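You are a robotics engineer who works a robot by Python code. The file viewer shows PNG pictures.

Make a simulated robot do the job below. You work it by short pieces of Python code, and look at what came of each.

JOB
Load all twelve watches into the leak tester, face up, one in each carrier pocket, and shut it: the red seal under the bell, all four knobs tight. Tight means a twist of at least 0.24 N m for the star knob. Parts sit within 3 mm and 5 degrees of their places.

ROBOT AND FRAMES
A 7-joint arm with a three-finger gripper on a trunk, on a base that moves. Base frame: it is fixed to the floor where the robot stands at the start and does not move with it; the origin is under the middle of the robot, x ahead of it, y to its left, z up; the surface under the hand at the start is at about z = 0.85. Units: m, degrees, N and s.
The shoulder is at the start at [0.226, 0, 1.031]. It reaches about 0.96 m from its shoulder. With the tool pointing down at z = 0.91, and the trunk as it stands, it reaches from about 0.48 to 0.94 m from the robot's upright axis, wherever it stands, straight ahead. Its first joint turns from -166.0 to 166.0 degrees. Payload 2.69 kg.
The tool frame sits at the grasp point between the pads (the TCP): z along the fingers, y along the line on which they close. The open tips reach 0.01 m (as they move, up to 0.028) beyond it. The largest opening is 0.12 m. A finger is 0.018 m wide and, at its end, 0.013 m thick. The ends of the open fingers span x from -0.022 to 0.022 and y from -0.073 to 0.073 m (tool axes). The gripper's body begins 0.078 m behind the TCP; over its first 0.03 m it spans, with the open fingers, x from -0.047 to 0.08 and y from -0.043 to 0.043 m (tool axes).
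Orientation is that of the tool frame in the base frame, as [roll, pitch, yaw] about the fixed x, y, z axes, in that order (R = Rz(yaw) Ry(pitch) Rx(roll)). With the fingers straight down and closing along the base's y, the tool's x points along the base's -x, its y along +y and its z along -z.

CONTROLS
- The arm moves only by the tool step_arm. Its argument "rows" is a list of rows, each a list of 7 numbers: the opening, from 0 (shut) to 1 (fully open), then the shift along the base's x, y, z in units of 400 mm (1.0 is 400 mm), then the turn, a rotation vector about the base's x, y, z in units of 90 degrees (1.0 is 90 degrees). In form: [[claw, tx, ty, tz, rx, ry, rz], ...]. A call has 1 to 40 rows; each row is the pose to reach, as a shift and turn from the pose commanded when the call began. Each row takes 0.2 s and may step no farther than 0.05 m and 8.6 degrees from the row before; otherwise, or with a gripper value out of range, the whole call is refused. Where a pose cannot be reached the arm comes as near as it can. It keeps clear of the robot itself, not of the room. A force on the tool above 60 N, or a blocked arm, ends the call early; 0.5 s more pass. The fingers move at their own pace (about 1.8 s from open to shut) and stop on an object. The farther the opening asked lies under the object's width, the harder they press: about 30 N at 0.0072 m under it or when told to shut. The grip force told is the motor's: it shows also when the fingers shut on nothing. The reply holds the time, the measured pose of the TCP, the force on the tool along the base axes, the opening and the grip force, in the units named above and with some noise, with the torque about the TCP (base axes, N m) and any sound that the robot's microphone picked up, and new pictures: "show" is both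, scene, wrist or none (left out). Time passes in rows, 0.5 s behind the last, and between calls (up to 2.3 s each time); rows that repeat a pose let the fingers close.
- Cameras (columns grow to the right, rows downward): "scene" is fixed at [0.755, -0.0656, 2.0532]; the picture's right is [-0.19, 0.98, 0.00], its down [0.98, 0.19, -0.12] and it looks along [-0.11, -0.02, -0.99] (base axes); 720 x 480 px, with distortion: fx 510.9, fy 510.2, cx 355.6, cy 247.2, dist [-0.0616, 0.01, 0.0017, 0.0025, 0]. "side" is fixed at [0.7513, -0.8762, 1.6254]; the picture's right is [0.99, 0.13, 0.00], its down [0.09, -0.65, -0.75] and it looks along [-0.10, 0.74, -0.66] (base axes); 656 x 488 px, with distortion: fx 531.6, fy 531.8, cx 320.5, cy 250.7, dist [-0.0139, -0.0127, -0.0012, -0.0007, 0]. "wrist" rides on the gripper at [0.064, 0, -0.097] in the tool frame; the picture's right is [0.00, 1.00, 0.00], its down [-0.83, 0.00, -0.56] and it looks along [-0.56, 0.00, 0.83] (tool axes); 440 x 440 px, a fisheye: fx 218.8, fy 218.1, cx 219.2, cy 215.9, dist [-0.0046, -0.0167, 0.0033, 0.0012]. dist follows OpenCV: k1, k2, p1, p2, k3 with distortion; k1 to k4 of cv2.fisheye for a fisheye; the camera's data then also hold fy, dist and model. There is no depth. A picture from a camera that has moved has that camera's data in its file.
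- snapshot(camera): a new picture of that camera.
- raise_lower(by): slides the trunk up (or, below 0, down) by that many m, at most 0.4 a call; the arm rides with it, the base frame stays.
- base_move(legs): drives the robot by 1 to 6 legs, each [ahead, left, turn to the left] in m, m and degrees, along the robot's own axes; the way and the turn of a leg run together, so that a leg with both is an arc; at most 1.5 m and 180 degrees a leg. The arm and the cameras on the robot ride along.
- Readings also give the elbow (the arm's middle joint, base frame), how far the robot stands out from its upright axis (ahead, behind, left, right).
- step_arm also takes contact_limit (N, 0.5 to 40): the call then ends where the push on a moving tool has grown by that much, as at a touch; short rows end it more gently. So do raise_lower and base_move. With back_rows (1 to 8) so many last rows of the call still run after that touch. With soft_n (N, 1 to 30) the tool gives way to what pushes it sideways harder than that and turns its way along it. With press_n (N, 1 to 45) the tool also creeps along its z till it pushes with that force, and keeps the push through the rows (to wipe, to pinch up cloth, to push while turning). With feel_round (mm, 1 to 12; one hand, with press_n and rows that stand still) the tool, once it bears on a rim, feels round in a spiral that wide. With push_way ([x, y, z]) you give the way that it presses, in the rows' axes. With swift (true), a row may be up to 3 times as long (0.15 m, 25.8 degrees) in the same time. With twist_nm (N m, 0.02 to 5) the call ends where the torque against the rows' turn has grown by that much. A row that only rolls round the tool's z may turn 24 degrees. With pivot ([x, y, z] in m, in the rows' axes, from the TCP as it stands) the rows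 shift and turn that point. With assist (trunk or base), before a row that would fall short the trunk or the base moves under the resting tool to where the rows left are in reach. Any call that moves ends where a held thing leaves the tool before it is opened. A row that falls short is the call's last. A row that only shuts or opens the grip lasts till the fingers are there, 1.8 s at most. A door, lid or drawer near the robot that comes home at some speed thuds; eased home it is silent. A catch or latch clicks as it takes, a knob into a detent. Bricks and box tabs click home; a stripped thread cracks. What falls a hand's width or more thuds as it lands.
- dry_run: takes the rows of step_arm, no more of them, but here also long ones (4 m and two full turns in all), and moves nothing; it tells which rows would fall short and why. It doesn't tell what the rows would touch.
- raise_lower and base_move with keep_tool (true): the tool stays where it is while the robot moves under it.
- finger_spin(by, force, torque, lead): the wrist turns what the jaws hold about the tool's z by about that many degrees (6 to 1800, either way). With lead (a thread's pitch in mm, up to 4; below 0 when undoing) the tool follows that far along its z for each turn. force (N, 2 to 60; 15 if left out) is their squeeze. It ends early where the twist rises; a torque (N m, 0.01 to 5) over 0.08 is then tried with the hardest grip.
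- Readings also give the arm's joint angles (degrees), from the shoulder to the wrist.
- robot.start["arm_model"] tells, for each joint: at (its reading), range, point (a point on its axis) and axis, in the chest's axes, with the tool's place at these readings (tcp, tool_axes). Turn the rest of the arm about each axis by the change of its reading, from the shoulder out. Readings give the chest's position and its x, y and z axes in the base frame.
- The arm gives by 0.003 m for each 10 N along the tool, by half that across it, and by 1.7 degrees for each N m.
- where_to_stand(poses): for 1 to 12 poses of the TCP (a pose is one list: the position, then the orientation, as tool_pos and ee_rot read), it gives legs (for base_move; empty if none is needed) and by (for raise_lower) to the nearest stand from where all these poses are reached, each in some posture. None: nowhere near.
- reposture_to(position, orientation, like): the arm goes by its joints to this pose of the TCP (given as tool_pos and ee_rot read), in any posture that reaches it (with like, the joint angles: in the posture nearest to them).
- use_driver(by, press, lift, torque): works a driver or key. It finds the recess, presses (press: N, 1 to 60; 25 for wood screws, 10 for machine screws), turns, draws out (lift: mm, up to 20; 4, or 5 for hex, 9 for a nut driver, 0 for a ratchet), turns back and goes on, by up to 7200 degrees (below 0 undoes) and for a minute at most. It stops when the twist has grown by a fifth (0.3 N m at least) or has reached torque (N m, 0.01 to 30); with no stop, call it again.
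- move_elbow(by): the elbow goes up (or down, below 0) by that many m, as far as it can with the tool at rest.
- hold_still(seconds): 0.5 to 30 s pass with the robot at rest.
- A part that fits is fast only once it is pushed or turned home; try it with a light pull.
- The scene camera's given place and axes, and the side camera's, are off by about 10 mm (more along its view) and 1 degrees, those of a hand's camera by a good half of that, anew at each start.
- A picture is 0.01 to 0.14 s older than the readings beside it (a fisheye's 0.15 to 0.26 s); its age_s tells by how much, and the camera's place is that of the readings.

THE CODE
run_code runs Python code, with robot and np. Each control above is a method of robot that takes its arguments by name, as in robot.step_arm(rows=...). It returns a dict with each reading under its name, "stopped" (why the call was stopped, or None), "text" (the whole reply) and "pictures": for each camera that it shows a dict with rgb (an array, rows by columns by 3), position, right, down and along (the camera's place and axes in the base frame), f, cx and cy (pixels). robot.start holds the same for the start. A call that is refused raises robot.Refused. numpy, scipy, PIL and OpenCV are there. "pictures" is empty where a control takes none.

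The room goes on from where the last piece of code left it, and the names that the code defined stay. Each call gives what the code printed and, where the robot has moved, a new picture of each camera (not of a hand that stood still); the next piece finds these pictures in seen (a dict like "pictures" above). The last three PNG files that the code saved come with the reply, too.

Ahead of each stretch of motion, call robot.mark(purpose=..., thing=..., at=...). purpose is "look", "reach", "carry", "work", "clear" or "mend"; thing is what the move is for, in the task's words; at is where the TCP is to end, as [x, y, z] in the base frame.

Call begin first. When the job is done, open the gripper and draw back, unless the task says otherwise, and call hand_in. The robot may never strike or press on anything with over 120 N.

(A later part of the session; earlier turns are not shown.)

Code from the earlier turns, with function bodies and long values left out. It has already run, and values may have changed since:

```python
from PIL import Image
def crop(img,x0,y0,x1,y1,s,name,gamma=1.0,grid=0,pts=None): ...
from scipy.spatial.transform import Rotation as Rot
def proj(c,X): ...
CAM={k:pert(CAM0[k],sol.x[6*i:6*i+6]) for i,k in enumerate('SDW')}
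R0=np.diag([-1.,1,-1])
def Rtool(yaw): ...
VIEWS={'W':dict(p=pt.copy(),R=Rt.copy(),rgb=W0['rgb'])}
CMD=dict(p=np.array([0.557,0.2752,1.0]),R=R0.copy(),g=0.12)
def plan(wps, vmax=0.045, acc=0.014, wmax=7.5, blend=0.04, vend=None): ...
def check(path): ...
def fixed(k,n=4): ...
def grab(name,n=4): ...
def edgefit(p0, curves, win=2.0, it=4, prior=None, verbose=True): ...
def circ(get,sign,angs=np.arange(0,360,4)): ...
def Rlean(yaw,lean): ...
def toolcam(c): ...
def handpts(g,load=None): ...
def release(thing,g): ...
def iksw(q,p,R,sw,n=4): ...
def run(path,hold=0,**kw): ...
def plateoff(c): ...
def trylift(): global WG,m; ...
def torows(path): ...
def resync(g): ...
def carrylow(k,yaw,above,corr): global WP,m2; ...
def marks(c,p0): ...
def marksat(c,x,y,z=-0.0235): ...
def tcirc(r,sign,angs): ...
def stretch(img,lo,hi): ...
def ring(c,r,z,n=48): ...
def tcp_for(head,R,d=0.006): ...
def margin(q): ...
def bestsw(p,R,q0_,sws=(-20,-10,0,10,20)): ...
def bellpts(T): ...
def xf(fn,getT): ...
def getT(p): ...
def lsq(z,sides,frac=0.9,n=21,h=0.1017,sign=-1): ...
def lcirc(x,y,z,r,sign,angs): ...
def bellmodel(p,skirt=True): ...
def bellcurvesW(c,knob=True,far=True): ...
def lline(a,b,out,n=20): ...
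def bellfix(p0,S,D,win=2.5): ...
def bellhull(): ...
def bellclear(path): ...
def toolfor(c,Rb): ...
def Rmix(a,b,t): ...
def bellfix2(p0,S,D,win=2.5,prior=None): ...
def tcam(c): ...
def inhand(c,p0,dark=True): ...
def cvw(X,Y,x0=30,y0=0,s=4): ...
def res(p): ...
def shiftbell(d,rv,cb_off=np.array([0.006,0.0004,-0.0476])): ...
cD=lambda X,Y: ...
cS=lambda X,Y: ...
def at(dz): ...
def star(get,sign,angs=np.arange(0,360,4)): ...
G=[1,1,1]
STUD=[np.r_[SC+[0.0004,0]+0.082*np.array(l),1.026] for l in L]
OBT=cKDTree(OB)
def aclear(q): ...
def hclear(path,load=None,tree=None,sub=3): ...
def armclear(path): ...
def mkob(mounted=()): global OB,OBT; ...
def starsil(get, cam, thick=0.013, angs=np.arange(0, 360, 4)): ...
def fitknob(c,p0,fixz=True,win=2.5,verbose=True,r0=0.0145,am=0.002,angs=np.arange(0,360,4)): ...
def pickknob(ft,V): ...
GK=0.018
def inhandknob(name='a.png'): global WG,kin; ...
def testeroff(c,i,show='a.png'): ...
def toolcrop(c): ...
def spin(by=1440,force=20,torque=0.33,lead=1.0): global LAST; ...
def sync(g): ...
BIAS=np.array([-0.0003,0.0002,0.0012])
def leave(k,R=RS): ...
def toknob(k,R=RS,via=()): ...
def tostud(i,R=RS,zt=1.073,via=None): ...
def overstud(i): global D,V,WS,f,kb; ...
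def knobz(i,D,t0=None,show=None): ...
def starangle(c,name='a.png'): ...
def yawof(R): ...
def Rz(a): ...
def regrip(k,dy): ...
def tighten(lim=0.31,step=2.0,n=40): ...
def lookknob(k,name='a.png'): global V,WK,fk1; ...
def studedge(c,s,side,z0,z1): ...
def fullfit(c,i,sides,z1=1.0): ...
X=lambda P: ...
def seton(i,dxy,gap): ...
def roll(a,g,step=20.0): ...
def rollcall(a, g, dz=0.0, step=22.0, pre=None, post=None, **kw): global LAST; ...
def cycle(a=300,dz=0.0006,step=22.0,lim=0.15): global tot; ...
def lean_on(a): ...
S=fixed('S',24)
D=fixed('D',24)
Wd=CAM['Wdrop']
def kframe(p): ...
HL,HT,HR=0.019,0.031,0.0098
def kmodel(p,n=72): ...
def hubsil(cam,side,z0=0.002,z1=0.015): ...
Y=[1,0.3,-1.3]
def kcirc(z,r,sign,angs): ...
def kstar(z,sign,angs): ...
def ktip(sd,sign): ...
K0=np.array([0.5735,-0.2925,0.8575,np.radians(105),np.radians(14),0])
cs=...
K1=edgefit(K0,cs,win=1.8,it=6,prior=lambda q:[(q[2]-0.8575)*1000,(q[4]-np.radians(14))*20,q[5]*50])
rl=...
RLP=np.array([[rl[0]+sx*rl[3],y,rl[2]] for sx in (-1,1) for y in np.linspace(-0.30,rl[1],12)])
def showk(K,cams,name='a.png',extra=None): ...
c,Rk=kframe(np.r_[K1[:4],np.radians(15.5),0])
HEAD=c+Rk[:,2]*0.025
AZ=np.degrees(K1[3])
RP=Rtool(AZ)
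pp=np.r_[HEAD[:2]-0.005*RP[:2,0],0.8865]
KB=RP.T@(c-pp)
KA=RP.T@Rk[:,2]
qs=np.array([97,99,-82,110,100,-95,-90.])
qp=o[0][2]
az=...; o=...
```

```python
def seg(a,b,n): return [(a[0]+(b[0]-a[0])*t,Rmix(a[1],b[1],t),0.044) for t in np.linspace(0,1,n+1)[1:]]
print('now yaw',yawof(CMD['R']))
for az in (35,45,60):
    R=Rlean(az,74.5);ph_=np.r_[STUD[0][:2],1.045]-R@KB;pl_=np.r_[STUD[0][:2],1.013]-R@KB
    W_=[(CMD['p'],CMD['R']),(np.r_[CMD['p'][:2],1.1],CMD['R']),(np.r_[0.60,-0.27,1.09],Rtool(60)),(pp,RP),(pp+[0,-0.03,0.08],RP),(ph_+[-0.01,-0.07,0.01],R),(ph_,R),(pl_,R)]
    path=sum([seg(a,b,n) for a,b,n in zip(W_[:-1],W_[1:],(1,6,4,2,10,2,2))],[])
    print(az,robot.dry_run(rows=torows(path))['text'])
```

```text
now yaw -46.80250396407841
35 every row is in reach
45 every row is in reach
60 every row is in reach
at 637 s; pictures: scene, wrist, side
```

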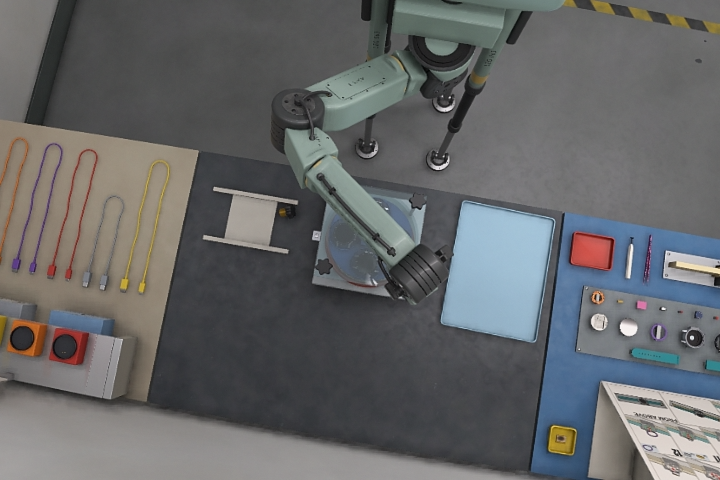

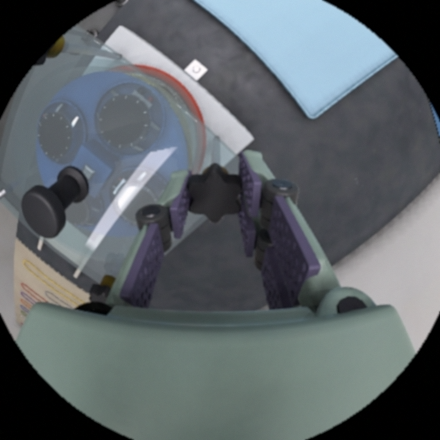

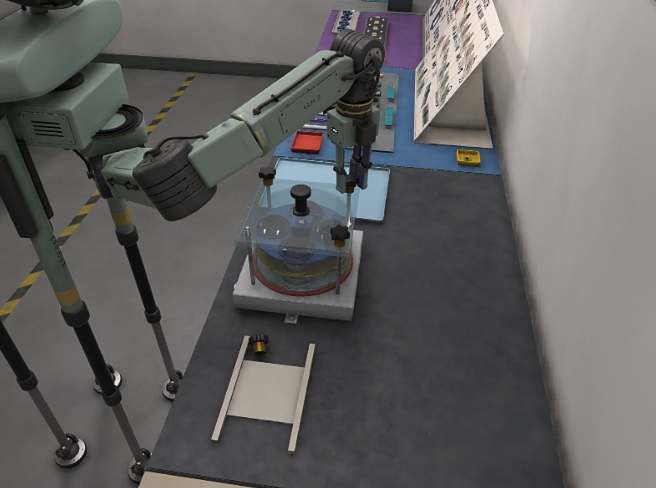

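```python
release('star knob',0.044)
p=CMD['p'].copy();Rc_=CMD['R'].copy();y0=yawof(Rc_);hv=pp+[0,0,0.031]-BIAS
path=plan([(np.r_[p[:2],1.105],None,0.044,0.018),(np.r_[0.66,-0.12,1.11],Rtool(y0+55),0.044,0.06),(np.r_[0.578,-0.285,1.085],Rtool(y0+120),0.044,0.06),(hv+[0,-0.004,0.04],RP,0.044,0.035),(hv,RP,0.044)],wmax=8.3,vend=0.008)
hc=hclear(path);print(hc,armclear(path));ok=check(path) and hc[3:].min()>0.012
d=np.array([q[0]-CMD['p'] for q in path[:4]]);print(np.round(d,4))
if ok:
    robot.mark(purpose='mend',thing='star knob',at=list(pp))
    run(path,hold=2)
    WK=grab('Wlie',10);V=VIEWS['Wlie'];S=fixed('S',8);D=fixed('D',8)
    showk(K1,[(WK,50)],extra=RLP)
    crop(WK['rgb'],130,90,310,270,5,'b.png',gamma=0.6)
```

```text
t=637.6 pos [0.6945, 0.0105, 1.0484] rot [-179.9, -0.5, 133.8] F [-0.4, -0.8, 0.8] T [-0.01, 0.0, -0.01] gap 0.0448 gf 0.5 elbow [0.4551, -0.2371, 1.1767] q [51.8, 112.3, -71.1, 95.8, 115.4, -105.2, 97.4] chest [0.1261, 0.0001, 1.0275]  
   | mean force: [-0.04, -0.27, 0.04]
   | joints allow a turn about the tool's z of: [80.0, -270.0]
   pose [0.696 0.01  1.05 ] minus cmd mm [ 1.2 -0.4  0.7] deg [-0.02  0.1   0.53] rows 1
   swivel 5.3 clear 0.121
[0.005 0.005 0.017 0.035 0.033 0.032 0.036 0.025 0.021 0.021 0.028 0.041 0.051 0.057 0.056 0.06  0.071 0.079 0.08  0.08  0.079 0.057 0.044 0.039
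 0.038] (np.float64(0.106), np.float64(1.0), array([  94.,   90.,  -71.,  115.,   98., -107.,  -83.]))
25 every row is in reach
[[ 0.      0.      0.0081]
 [ 0.      0.      0.0298]
 [-0.0021 -0.0078  0.056 ]
 [-0.0072 -0.0269  0.0568]]
t=643.1 pos [0.5684, -0.2614, 0.9163] rot [179.8, -0.3, -74.6] F [0.0, 0.5, 0.2] T [-0.03, 0.01, -0.01] gap 0.0448 gf 0.0 elbow [0.2208, -0.355, 1.0974] q [96.2, 100.6, -77.4, 114.7, 104.7, -97.0, -84.8] chest [0.1256, 0.0008, 1.0274]  
   | mean force: [0.19, -0.1, 0.06]
   | joints allow a turn about the tool's z of: [110.0, -90.0]
   pose [ 0.5669 -0.2613  0.9175] minus cmd mm [-0.4  1.3  1.2] deg [-0.24  0.09  0.13] rows 27
   swivel 2.3 clear 0.107
Wlie pose [ 0.5669 -0.2613  0.9175] minus read mm [-1.46  0.09  1.17] minus cmd mm [-0.43  1.28  1.17] rot-cmd [-0.24  0.09  0.13]
at 643 s; pictures: scene, wrist, side, a.png, b.png
```

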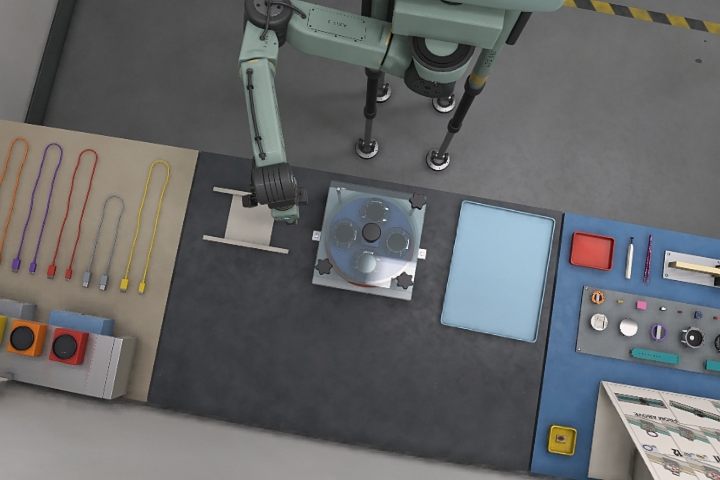

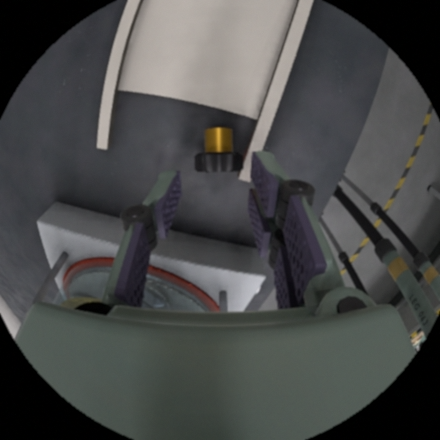

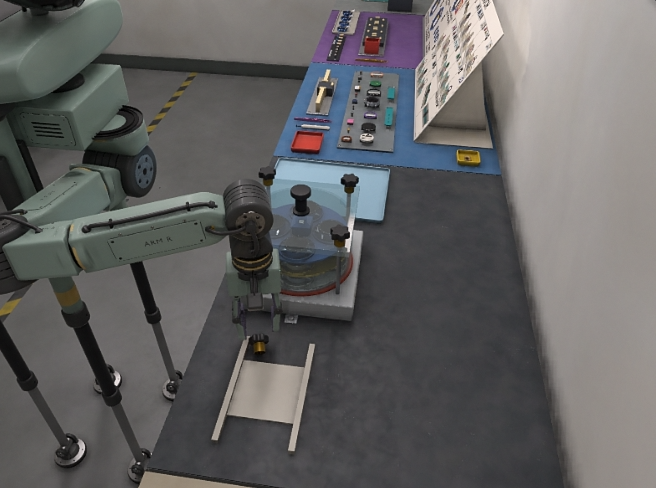

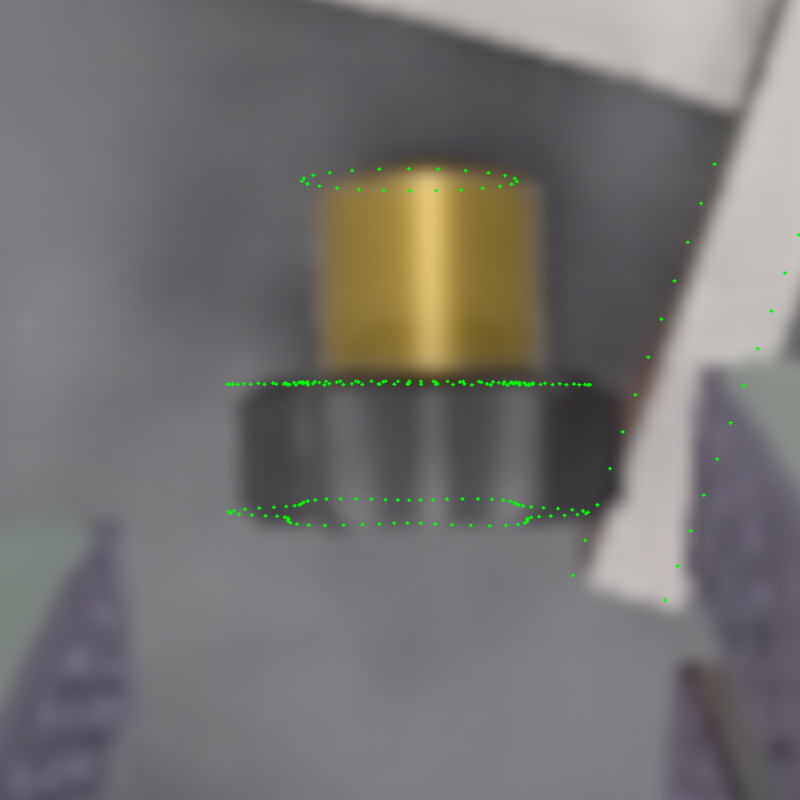

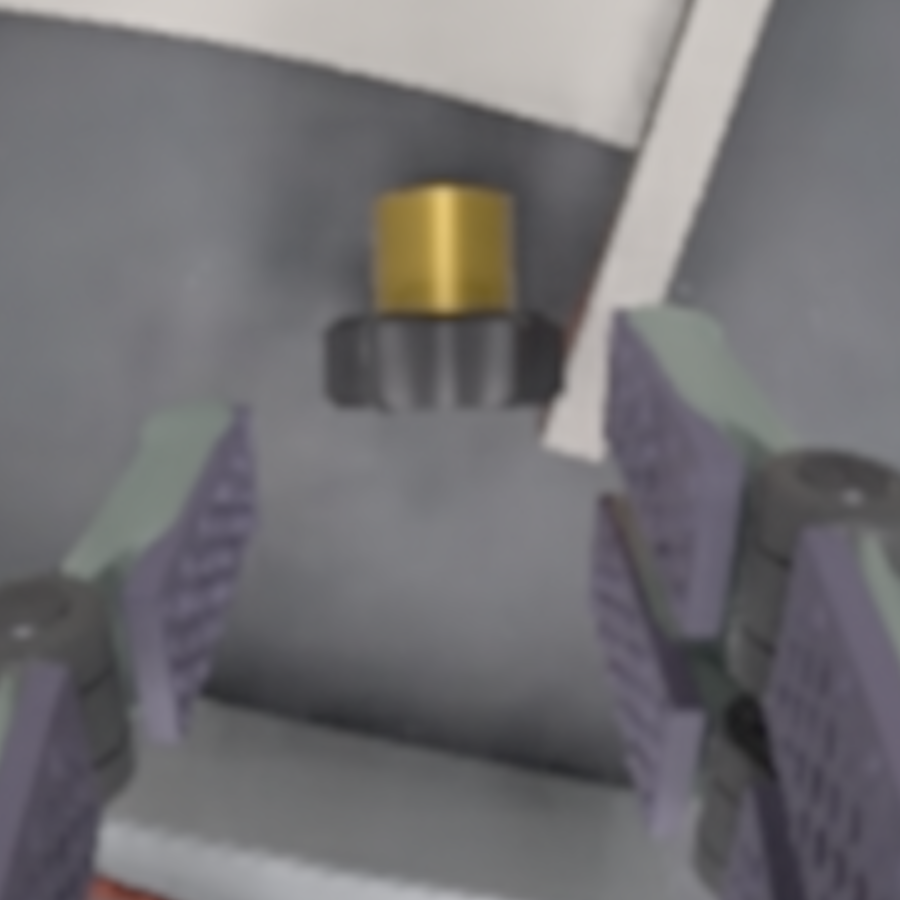

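```python
def railcurves(c,get,y0,y1,sides=(-1,1),end=True):
    o=[]
    for sd in sides: o.append((c,(lambda sd:lambda p:(lambda r:(lambda X:(X,X-[sd*1e-4,0,0],X+[0,1e-4,0]))(np.c_[np.full(15,r[0]+sd*r[3]),np.linspace(y0,y1,15)+r[1],np.full(15,r[2])]))(get(p)))(sd),G,'grad'))
    if end: o.append((c,lambda p:(lambda r:(lambda X:(X,X-[0,1e-4,0],X+[1e-4,0,0]))(np.c_[np.linspace(r[0]-0.003,r[0]+0.003,6),np.full(6,r[1]),np.full(6,r[2])]))(get(p)),G,'grad'))
    return o
rl2=edgefit([0.6635,-0.256,0.857,0.005],railcurves(S,lambda p:p,-0.048,-0.005)+railcurves(D,lambda p:p,-0.048,-0.005),win=2)
R1_=np.array([rl[0],rl[1],0.8573,0.005]);R2_=np.array([rl2[0],rl2[1],0.8573,0.005])
# in the wrist picture only the edges that face away from the camera are the top's own outline
o3=lambda r:lambda p:r+np.r_[p[:3],0]
cs=railcurves(WK,o3(R1_),-0.07,-0.03,(-1,),True)+railcurves(WK,o3(R2_),-0.05,-0.004,(1,),True)
fo=edgefit([-0.001,0,0],cs,win=4);print('scene offset mm',np.round(fo*1000,1))
cs=[(WK,hubsil(WK,sd,0.002,0.016),Y,'grad') for sd in (-1,1)]+[(WK,kcirc(0,HR,-1,np.arange(40,141,10)),Y,'grad'),(WK,ktip(1,1),G,'grad'),(WK,ktip(-1,1),G,'grad'),(WK,kcirc(HL,HR,1,np.arange(50,131,10)),Y,'grad') if False else (WK,kstar(HT,1,np.r_[np.arange(-20,1,4),np.arange(180,201,4)]),G,'grad')]
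Kz=K1+np.r_[fo,0,0,0];K2=edgefit(Kz,cs,win=3,prior=lambda q:[(q[2]-Kz[2])*5000,(q[4]-np.radians(15.5))*200,q[5]*200]);print(np.round((K2-Kz)[:3]*1000,1),np.degrees(K2[3:]))
RL2=np.array([[r_[0]+sx*r_[3],y,r_[2]] for r_ in (R1_,R2_) for sx in (-1,1) for y in np.linspace(-0.34,r_[1],22)])+fo
crop(WK['rgb'],90,20,320,200,6,'a.png',gamma=0.6,pts=proj(WK,np.vstack([kmodel(K2),RL2])))
c,Rk=kframe(K2);print('head in tool',V['R'].T@(c+Rk[:,2]*0.025-V['p']),'rail top in tool z',V['p'][2]-(0.8573+fo[2]))
```

```text
[ 0.6633 -0.2567  0.8579  0.0051] n [15, 15, 6, 15, 15, 6] mad px [0.13, 0.13, 0.07, 0.07, 0.13, 0.1]
[-0.0014  0.0002  0.0024] n [15, 6, 15, 6] mad px [0.0, 0.48, 0.01, 0.25]
scene offset mm [-1.4  0.2  2.4]
[ 0.5717 -0.2873  0.8599  1.8158  0.2705 -0.    ] n [8, 9, 9, 6, 5, 4] mad px [0.31, 0.23, 0.79, 0.67, 1.04, 0.17]
[-1.6  3.  -0. ] [104.0364  15.4986  -0.0008]
head in tool [0.002  0.0016 0.0509] rail top in tool z 0.05774846576513237
at 643 s; pictures: a.png
```

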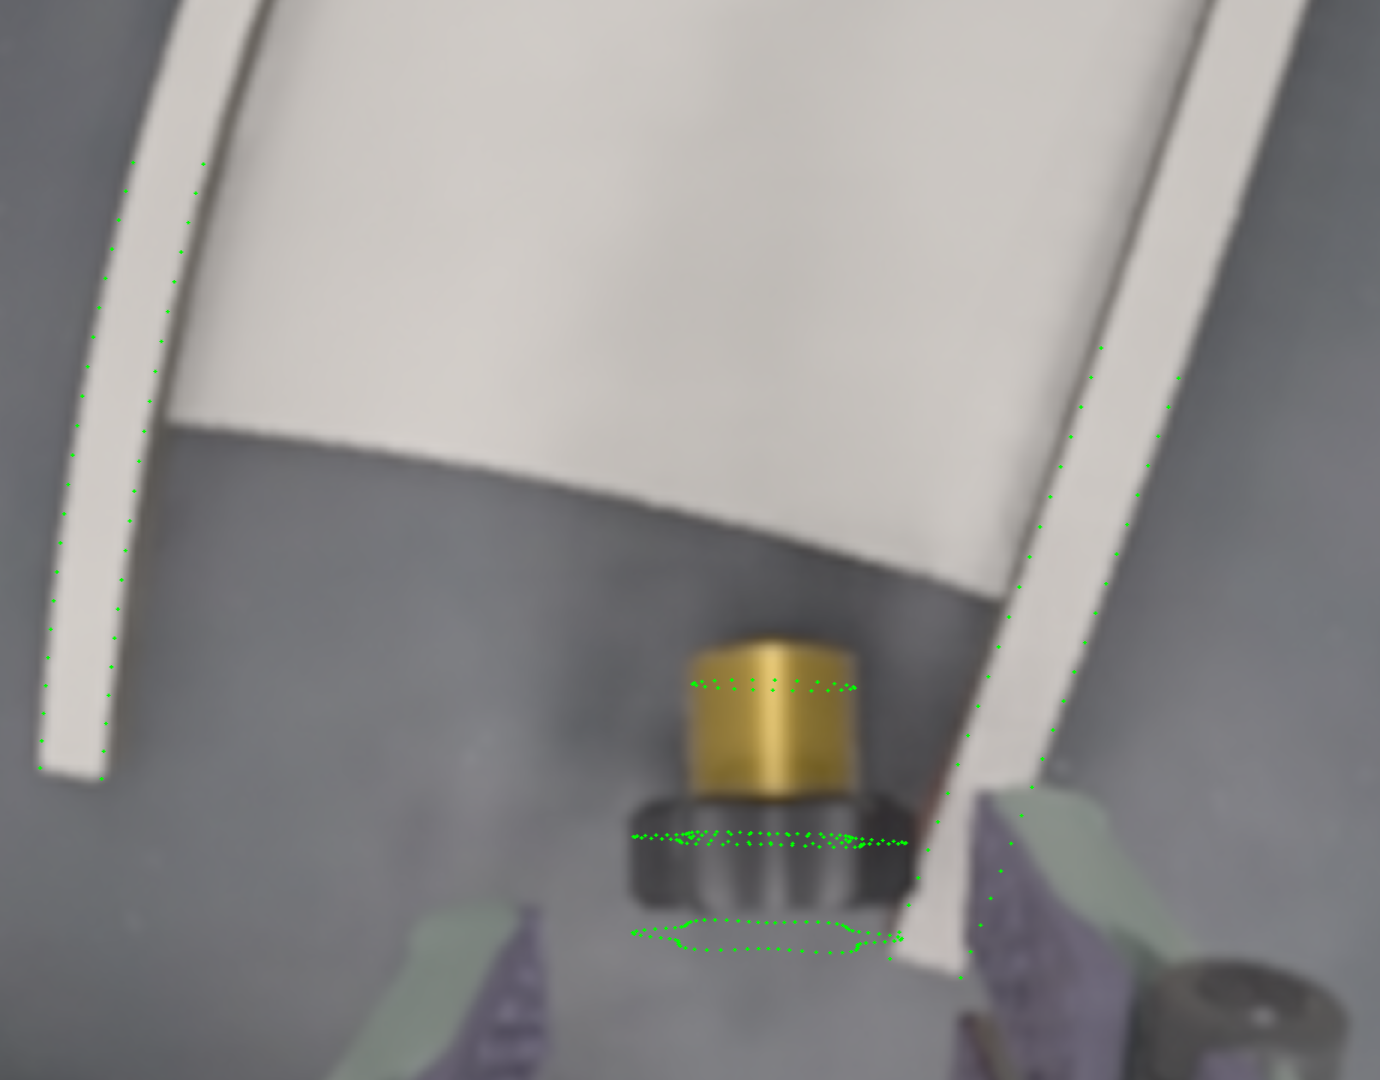

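```python
pg=CMD['p']+V['R']@np.array([0.0008,0.0020,0.0287]);p0=CMD['p'].copy()
robot.mark(purpose='mend',thing='star knob',at=list(pg))
pth=[(np.r_[p0[:2]+(pg[:2]-p0[:2])*min(1,s_/0.009),p0[2]-s_],CMD['R'],0.044) for s_ in (0.004,0.009,0.014,0.019,0.023,0.0255,0.0275,0.0287)]
r=run(pth,hold=1,contact_limit=4)
WK2=grab('Wlie2',8);crop(WK2['rgb'],150,110,290,250,6,'a.png',gamma=0.6)
D=fixed('D',12);crop(D['rgb'],225,305,295,365,12,'b.png',gamma=0.6)
```

```text
t=645.1 pos [0.5646, -0.2631, 0.8873] rot [179.7, -0.3, -74.2] F [-0.4, -1.2, 2.9] T [-0.01, 0.09, 0.0] gap 0.0448 gf 0.7 elbow [0.2187, -0.3553, 1.0834] q [96.9, 98.5, -80.3, 116.4, 101.7, -95.1, -85.2] chest [0.1258, 0.0012, 1.0269]  
   | joints allow a turn about the tool's z of: [150.0, -80.0]
   pose [ 0.5632 -0.2634  0.8889] minus cmd mm [-2.4  0.6  1.3] deg [-0.25  0.08  0.63] rows 9
   swivel 2.2 clear 0.086
Wlie2 pose [ 0.5632 -0.2634  0.8889] minus read mm [-1.38 -0.28  1.56] minus cmd mm [-2.39  0.63  1.26] rot-cmd [-0.25  0.08  0.63]
at 645 s; pictures: scene, wrist, side, a.png, b.png
```

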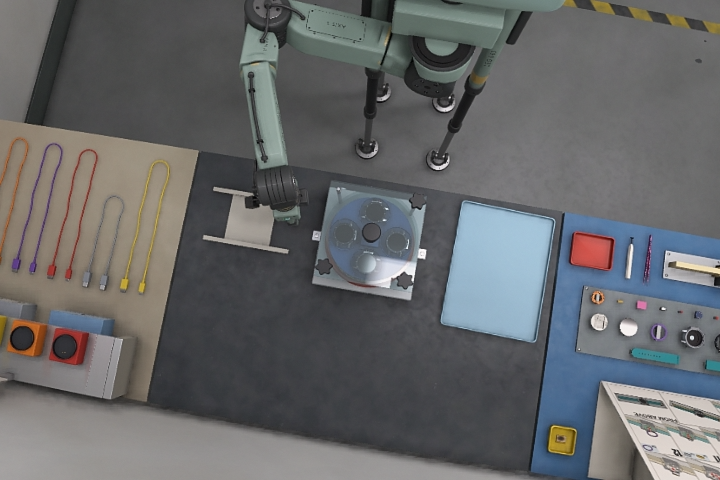

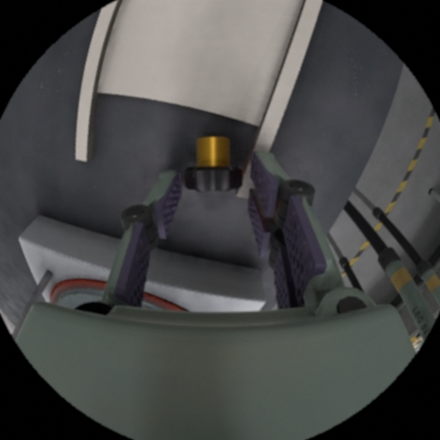

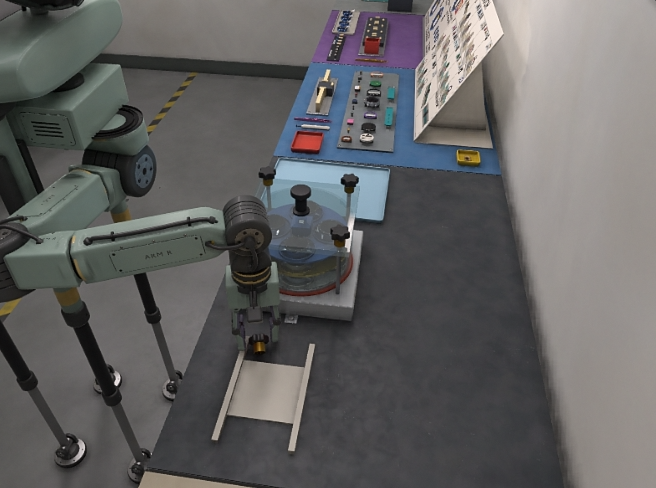

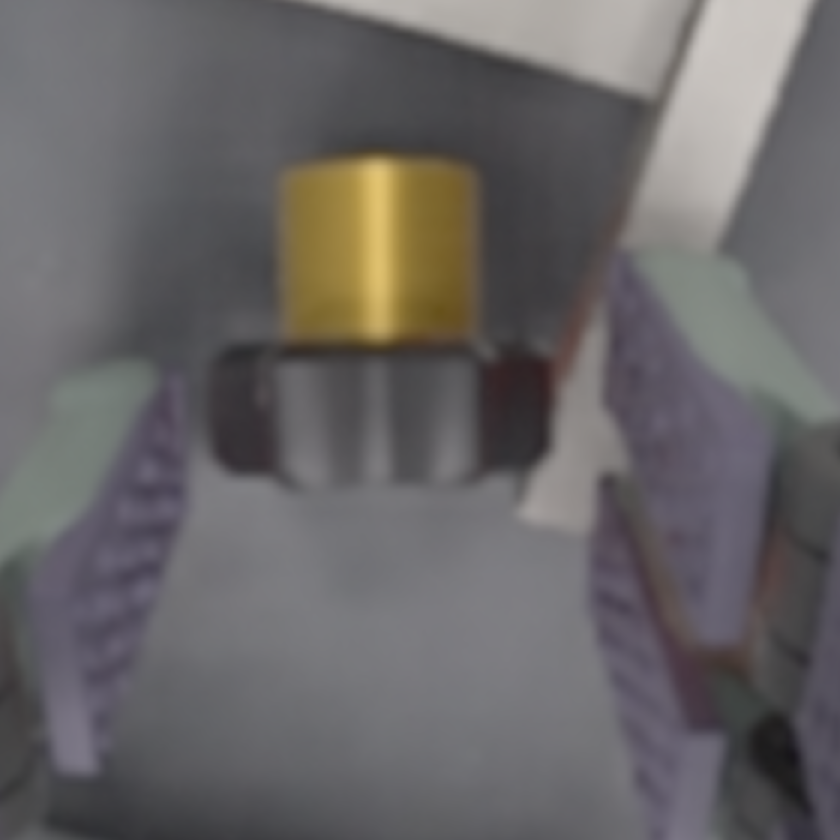

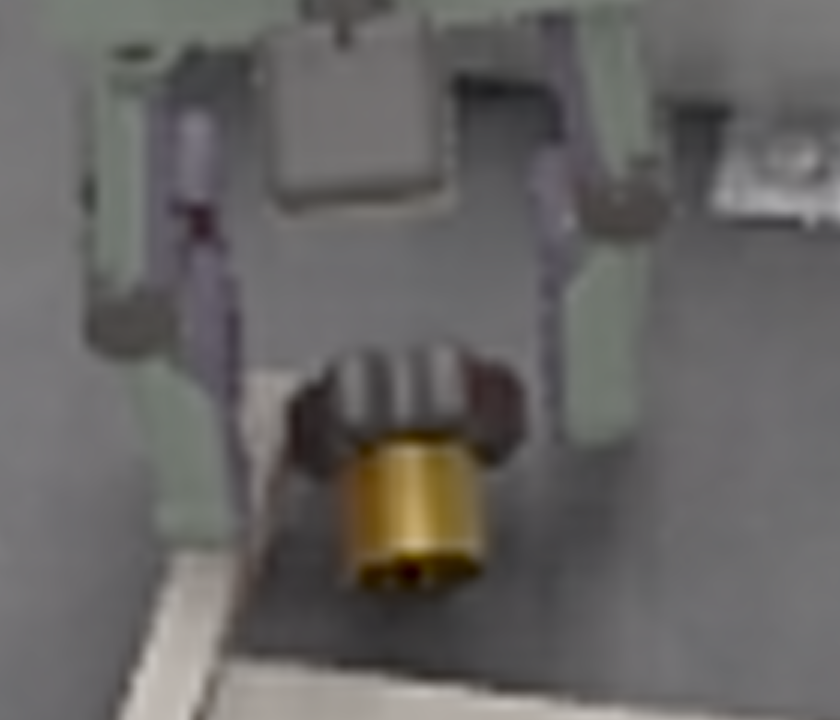

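```python
pg=CMD['p']+V['R']@np.array([0.0003,-0.0012,-0.0009])
robot.mark(purpose='mend',thing='star knob',at=list(pg))
run([(pg,CMD['R'],0.044),(pg,CMD['R'],GK)],hold=1)
WK3=grab('Wlie3',10);crop(WK3['rgb'],150,110,290,250,6,'a.png',gamma=0.6)
D=fixed('D',12);crop(D['rgb'],225,305,295,365,12,'b.png',gamma=0.6)
```

```text
t=646.2 pos [0.5656, -0.263, 0.8884] rot [179.9, 0.0, -74.0] F [-0.9, 0.1, 1.1] T [0.0, 0.08, 0.0] gap 0.0356 gf 29.6 elbow [0.2177, -0.3571, 1.0838] q [96.7, 98.3, -80.2, 116.1, 101.8, -95.0, -85.3] chest [0.1258, 0.0011, 1.0268]  
   | mean force: [-1.24, -0.38, 1.21]
   | joints allow a turn about the tool's z of: [150.0, -80.0]
   pose [ 0.5647 -0.2625  0.8904] minus cmd mm [-2.2  1.5  1.9] deg [ 0.1  -0.06  0.61] rows 3
   swivel 2.0 clear 0.087
Wlie3 pose [ 0.5647 -0.2625  0.8904] minus read mm [-0.94  0.5   1.99] minus cmd mm [-2.18  1.49  1.89] rot-cmd [ 0.1  -0.06  0.61]
at 646 s; pictures: scene, wrist, side, a.png, b.png
```

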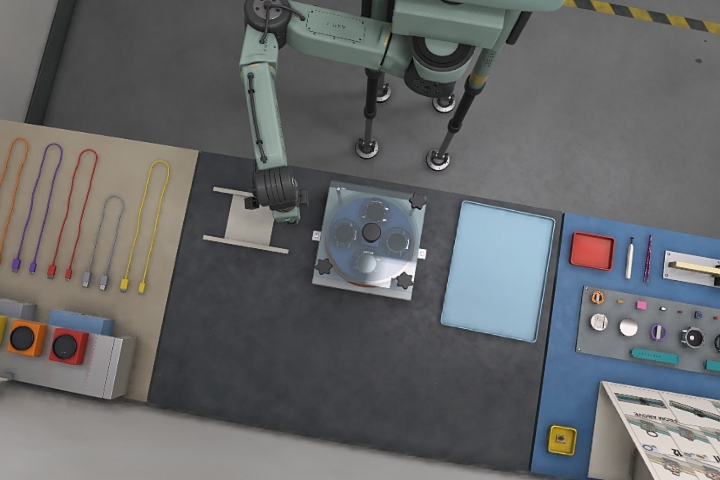

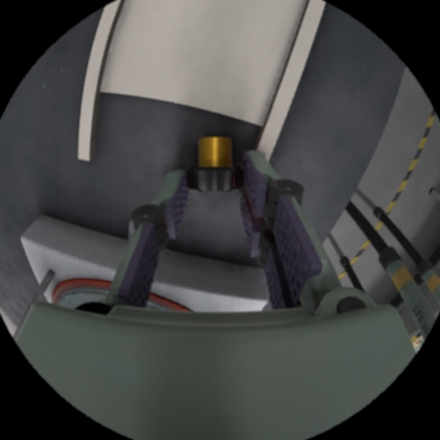

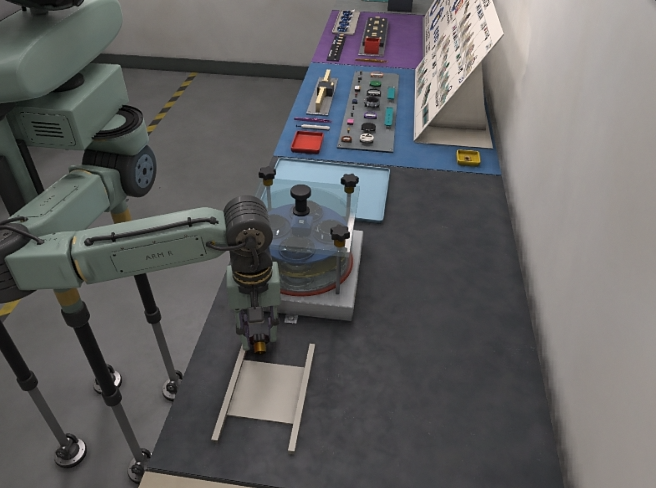

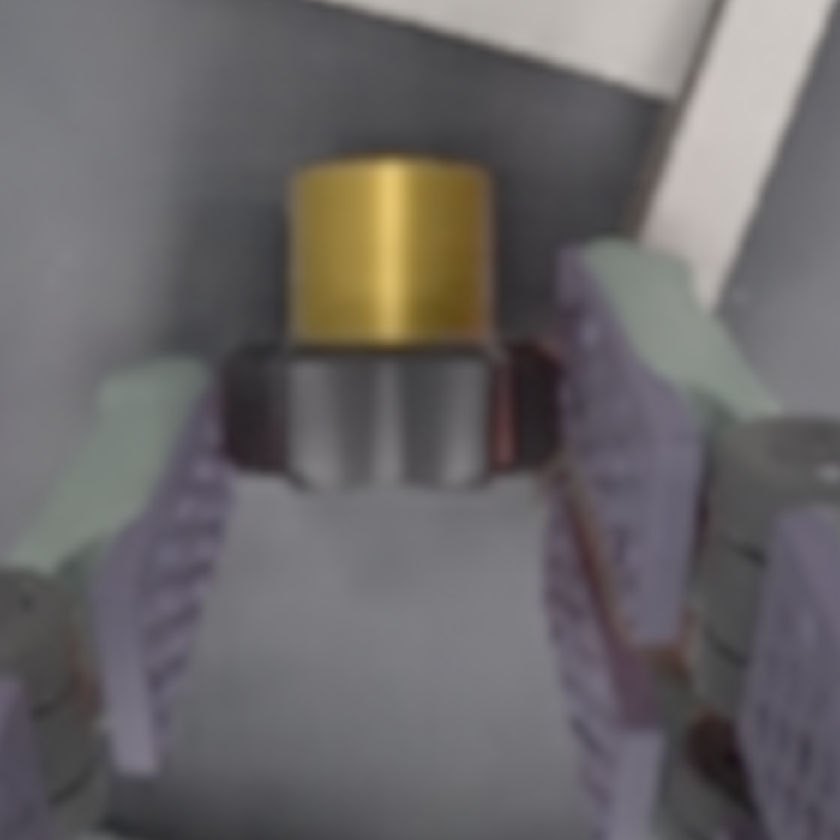

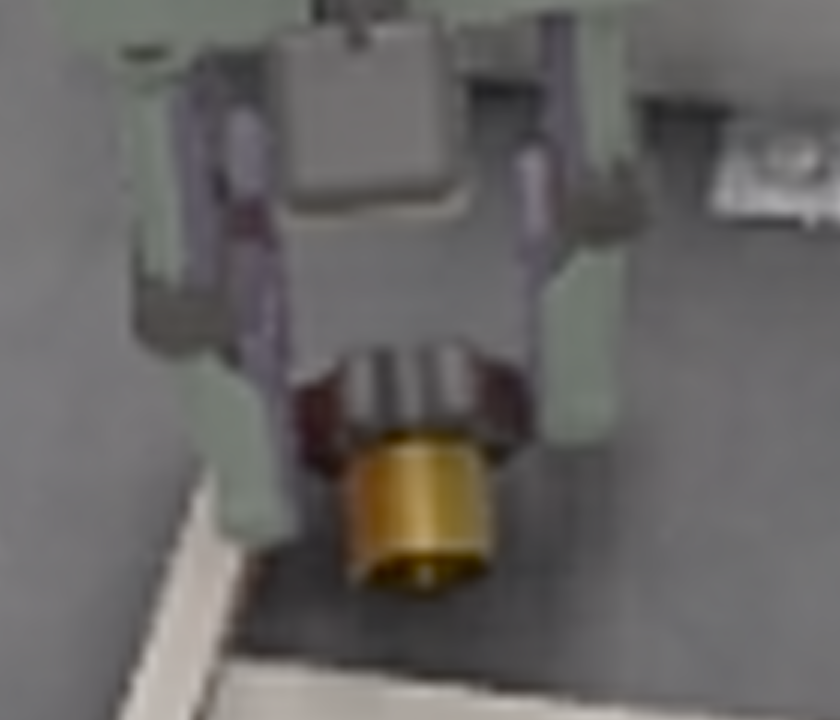

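```python
robot.mark(purpose='mend',thing='star knob',at=list(CMD['p']+[0,-0.005,0.025]))
r=run(plan([(CMD['p']+[0.003,-0.004,0.025],None,None)],acc=0.003,vend=0.006),hold=1)
WK4=grab('Wlie4',10);T=toolcam(WK4)
HT=0.032
def kend(z,r,sign,angs): return kcirc(z,r,sign,angs)
def kinhand(c,K0,zprior=3000):
    T=toolcam(c)
    cs=[(T,hubsil(T,sd,0.002,0.016),Y,'grad') for sd in (-1,1)]+[(T,kcirc(0,HR,-1,np.arange(40,141,8)),Y,'grad'),(T,kcirc(HL-0.0003,HR,1,np.arange(55,126,8)),Y,'none')][:1]
    def junction(p):
        c_,R=kframe(p);a=np.radians(np.arange(55,126,8.));X=c_+np.c_[HR*np.cos(a),HR*np.sin(a),np.full(len(a),HL)]@R.T;t=np.c_[-np.sin(a),np.cos(a),0*a]@R.T;return X,X-1e-4*R[:,2],X+1e-4*t
    def foot(p):
        c_,R=kframe(p);a=np.radians(np.arange(40,141,8.));X=c_+np.c_[HR*np.cos(a),HR*np.sin(a),0*a]@R.T;t=np.c_[-np.sin(a),np.cos(a),0*a]@R.T;return X,X+1e-4*R[:,2],X+1e-4*t
    cs=cs[:2]+[(T,junction,Y,'grad'),(T,foot,Y,'grad')]
    return edgefit(K0,cs,win=2.5,prior=lambda q:[(q[2]-K0[2])*zprior,(q[4]-K0[4])*100,q[5]*200])
KI0=np.array([-0.0305,-0.0004,-0.0305,0,np.radians(15.5),0])
KIa=kinhand(WK3,KI0);KI=kinhand(WK4,KIa);print(np.round(KIa[:3]*1000,1),np.degrees(KIa[3:]),np.round(KI[:3]*1000,1),np.degrees(KI[3:]))
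crop(WK4['rgb'],160,115,270,215,8,'a.png',gamma=0.6,pts=proj(T,kmodel(KI)))
```

```text
t=647.5 pos [0.5702, -0.2683, 0.9136] rot [180.0, 0.0, -74.0] F [0.3, -0.6, 0.2] T [0.04, 0.0, -0.01] gap 0.0356 gf 29.4 elbow [0.2239, -0.3559, 1.0971] q [96.2, 100.1, -78.1, 113.9, 104.2, -96.4, -86.4] chest [0.1258, 0.0011, 1.0274]  
   | joints allow a turn about the tool's z of: [120.0, -80.0]
   pose [ 0.5688 -0.2673  0.9142] minus cmd mm [-1.1  0.7  0.7] deg [ 0.1  -0.23  0.59] rows 6
   swivel 2.2 clear 0.107
Wlie4 pose [ 0.5688 -0.2673  0.9142] minus read mm [-1.44  1.01  0.64] minus cmd mm [-1.08  0.69  0.74] rot-cmd [ 0.1  -0.23  0.59]
[-0.03   -0.0003 -0.0305  0.0066  0.2708  0.    ] n [10, 10, 9, 13] mad px [0.18, 0.19, 0.37, 0.71]
[-0.0299 -0.0004 -0.0305  0.0071  0.2708  0.    ] n [10, 10, 9, 13] mad px [0.18, 0.48, 0.22, 0.78]
[-30.   -0.3 -30.5] [ 0.379  15.5151  0.    ] [-29.9  -0.4 -30.5] [ 0.4066 15.5161  0.    ]
at 648 s; pictures: scene, wrist, side, a.png
```

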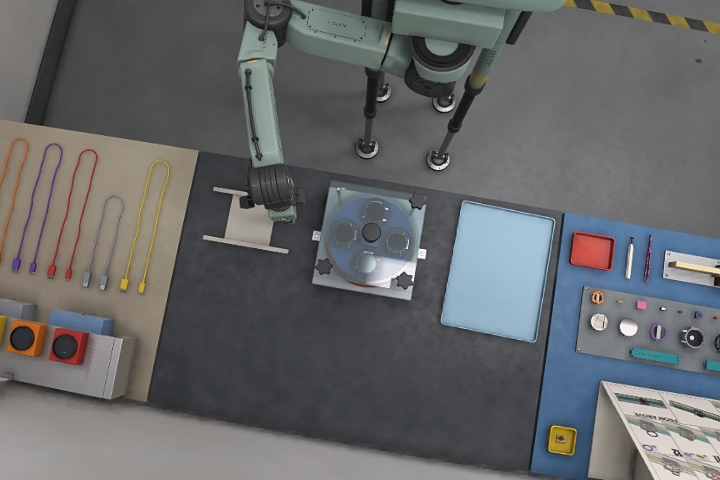

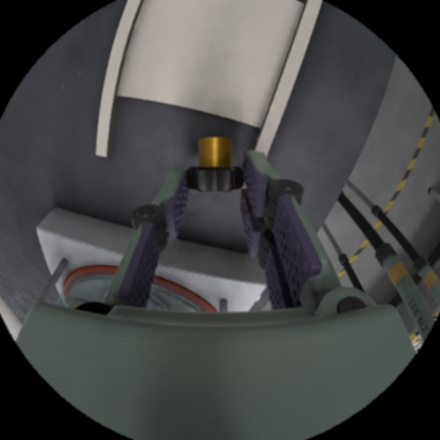

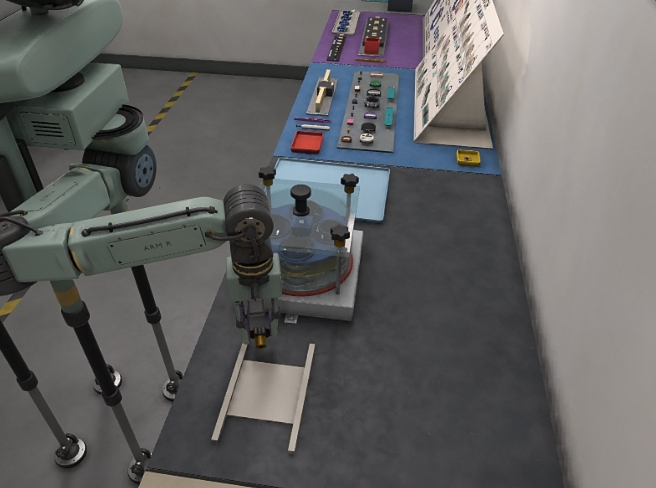

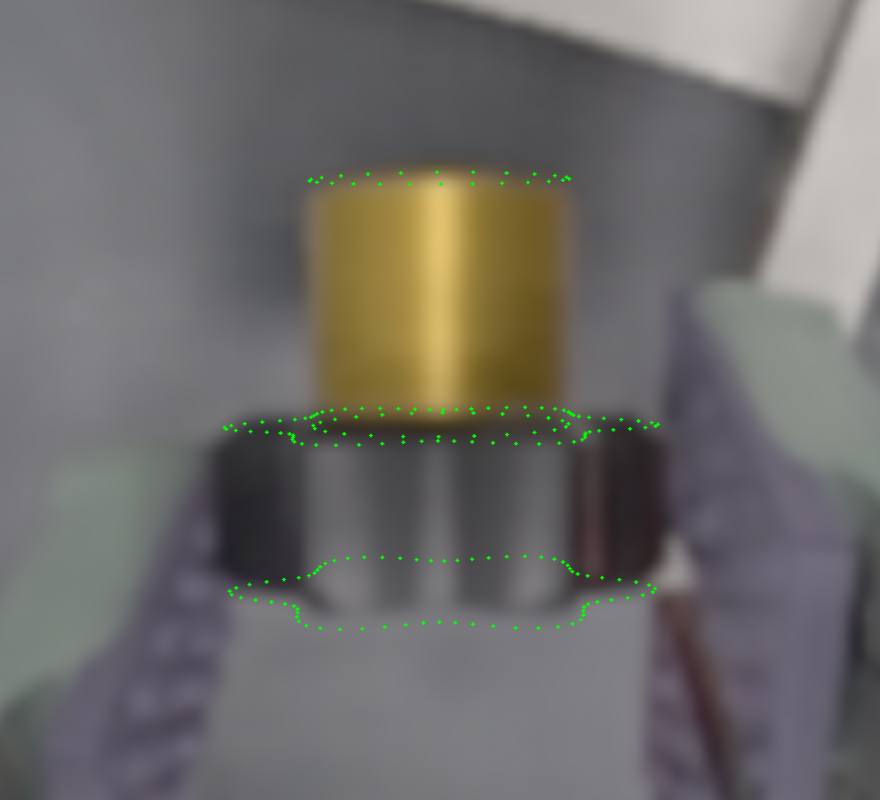

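```python
c_,Rk_=kframe(KI);KB=R0.T@c_;KA=R0.T@Rk_[:,2];print(KB,KA)
KLd=(R0.T@kmodel(KI,24).T).T
RPL=Rlean(45,74.5);v=RPL@KA;RPL=Rot.from_rotvec(np.cross(v,[0,0,1])).as_matrix()@RPL;print(RPL@KA)
tcpk=lambda kb_,R:np.array(kb_)-R@KB-BIAS
p=CMD['p'].copy();Rc_=CMD['R'].copy()
w=[(p+[0,-0.008,0.045],Rmix(Rc_,RPL,0.1),None,0.03),(tcpk([0.545,-0.235,1.045],Rmix(Rc_,RPL,0.8)),Rmix(Rc_,RPL,0.8),None,0.05),(tcpk(np.r_[STUD[0][:2],1.048],RPL),RPL,None,0.014),(tcpk(np.r_[STUD[0][:2],1.034],RPL),RPL,None)]
path=plan(w,vmax=0.03,acc=0.004,wmax=6,vend=0.004)
def hclear2(path):
    H=np.vstack([handpts(0.036),KLd]);return np.round([OBT.query(H@R.T+p)[0].min() for p,R,g in path],3),np.round(min((H@R.T+p)[:,2].min() for p,R,g in path),3)
hc,zm=hclear2(path);print(hc,zm,armclear(path));ok=check(path) and hc[:-5].min()>0.012 and hc.min()>0.004
if ok:
    robot.mark(purpose='mend',thing='star knob',at=list(path[-1][0]-[0,0,0.02]))
    r=run(path,hold=2)
    WS=grab('Wside',10);V=VIEWS['Wside'];S=fixed('S',16);D=fixed('D',16)
    Image.fromarray(np.asarray(WS['rgb']).astype(np.uint8)).resize((1100,1100),Image.LANCZOS).save('a.png')
    KW=V['p']+KLd@V['R'].T;P=np.vstack([KW]+[ring(STUD[0],0.004,z,10) for z in (1.0105,1.026)])
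    o=[]
    for c,hw in ((S,22),(D,30)):
        u=proj(c,KW.mean(0));o.append(crop(c['rgb'],int(u[0])-hw,int(u[1])-hw,int(u[0])+hw,int(u[1])+hw,400/hw,None,gamma=0.6,pts=proj(c,P)))
    Image.fromarray(np.hstack(o)).save('b.png')
```

```text
[ 0.0299 -0.0004  0.0305] [-0.9635  0.0068 -0.2675]
[-0.  0.  1.]
[0.045 0.048 0.056 0.067 0.081 0.085 0.08  0.073 0.063 0.054 0.048 0.043 0.043 0.048 0.053 0.053 0.046 0.04  0.029 0.02  0.02  0.016 0.011 0.009] 0.876 (np.float64(0.11), np.float64(16.7), array([126.,  75., -64., 130., 144., -62., -43.]))
24 every row is in reach
t=653.4 pos [0.515, -0.167, 1.0691] rot [-179.0, 74.5, -133.9] F [-0.7, 0.2, -0.2] T [-0.01, -0.01, 0.02] gap 0.0356 gf 29.9 elbow [0.0932, -0.3063, 0.8842] q [118.5, 63.5, -54.2, 130.0, 133.3, -70.7, -31.7] chest [0.1259, 0.0011, 1.0269]  
   | mean force: [-0.11, -0.04, -0.65]
   | joints allow a turn about the tool's z of: [0.0, -160.0]
   pose [ 0.5129 -0.1691  1.0702] minus cmd mm [-3.1 -1.3  0.4] deg [-0.39 -0.44  0.21] rows 26
   swivel -40.8 clear 0.226
Wside pose [ 0.5129 -0.1691  1.0702] minus read mm [-2.1  -2.1   1.08] minus cmd mm [-3.1  -1.32  0.4 ] rot-cmd [-0.39 -0.44  0.21]
at 653 s; pictures: scene, wrist, side, a.png, b.png
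```

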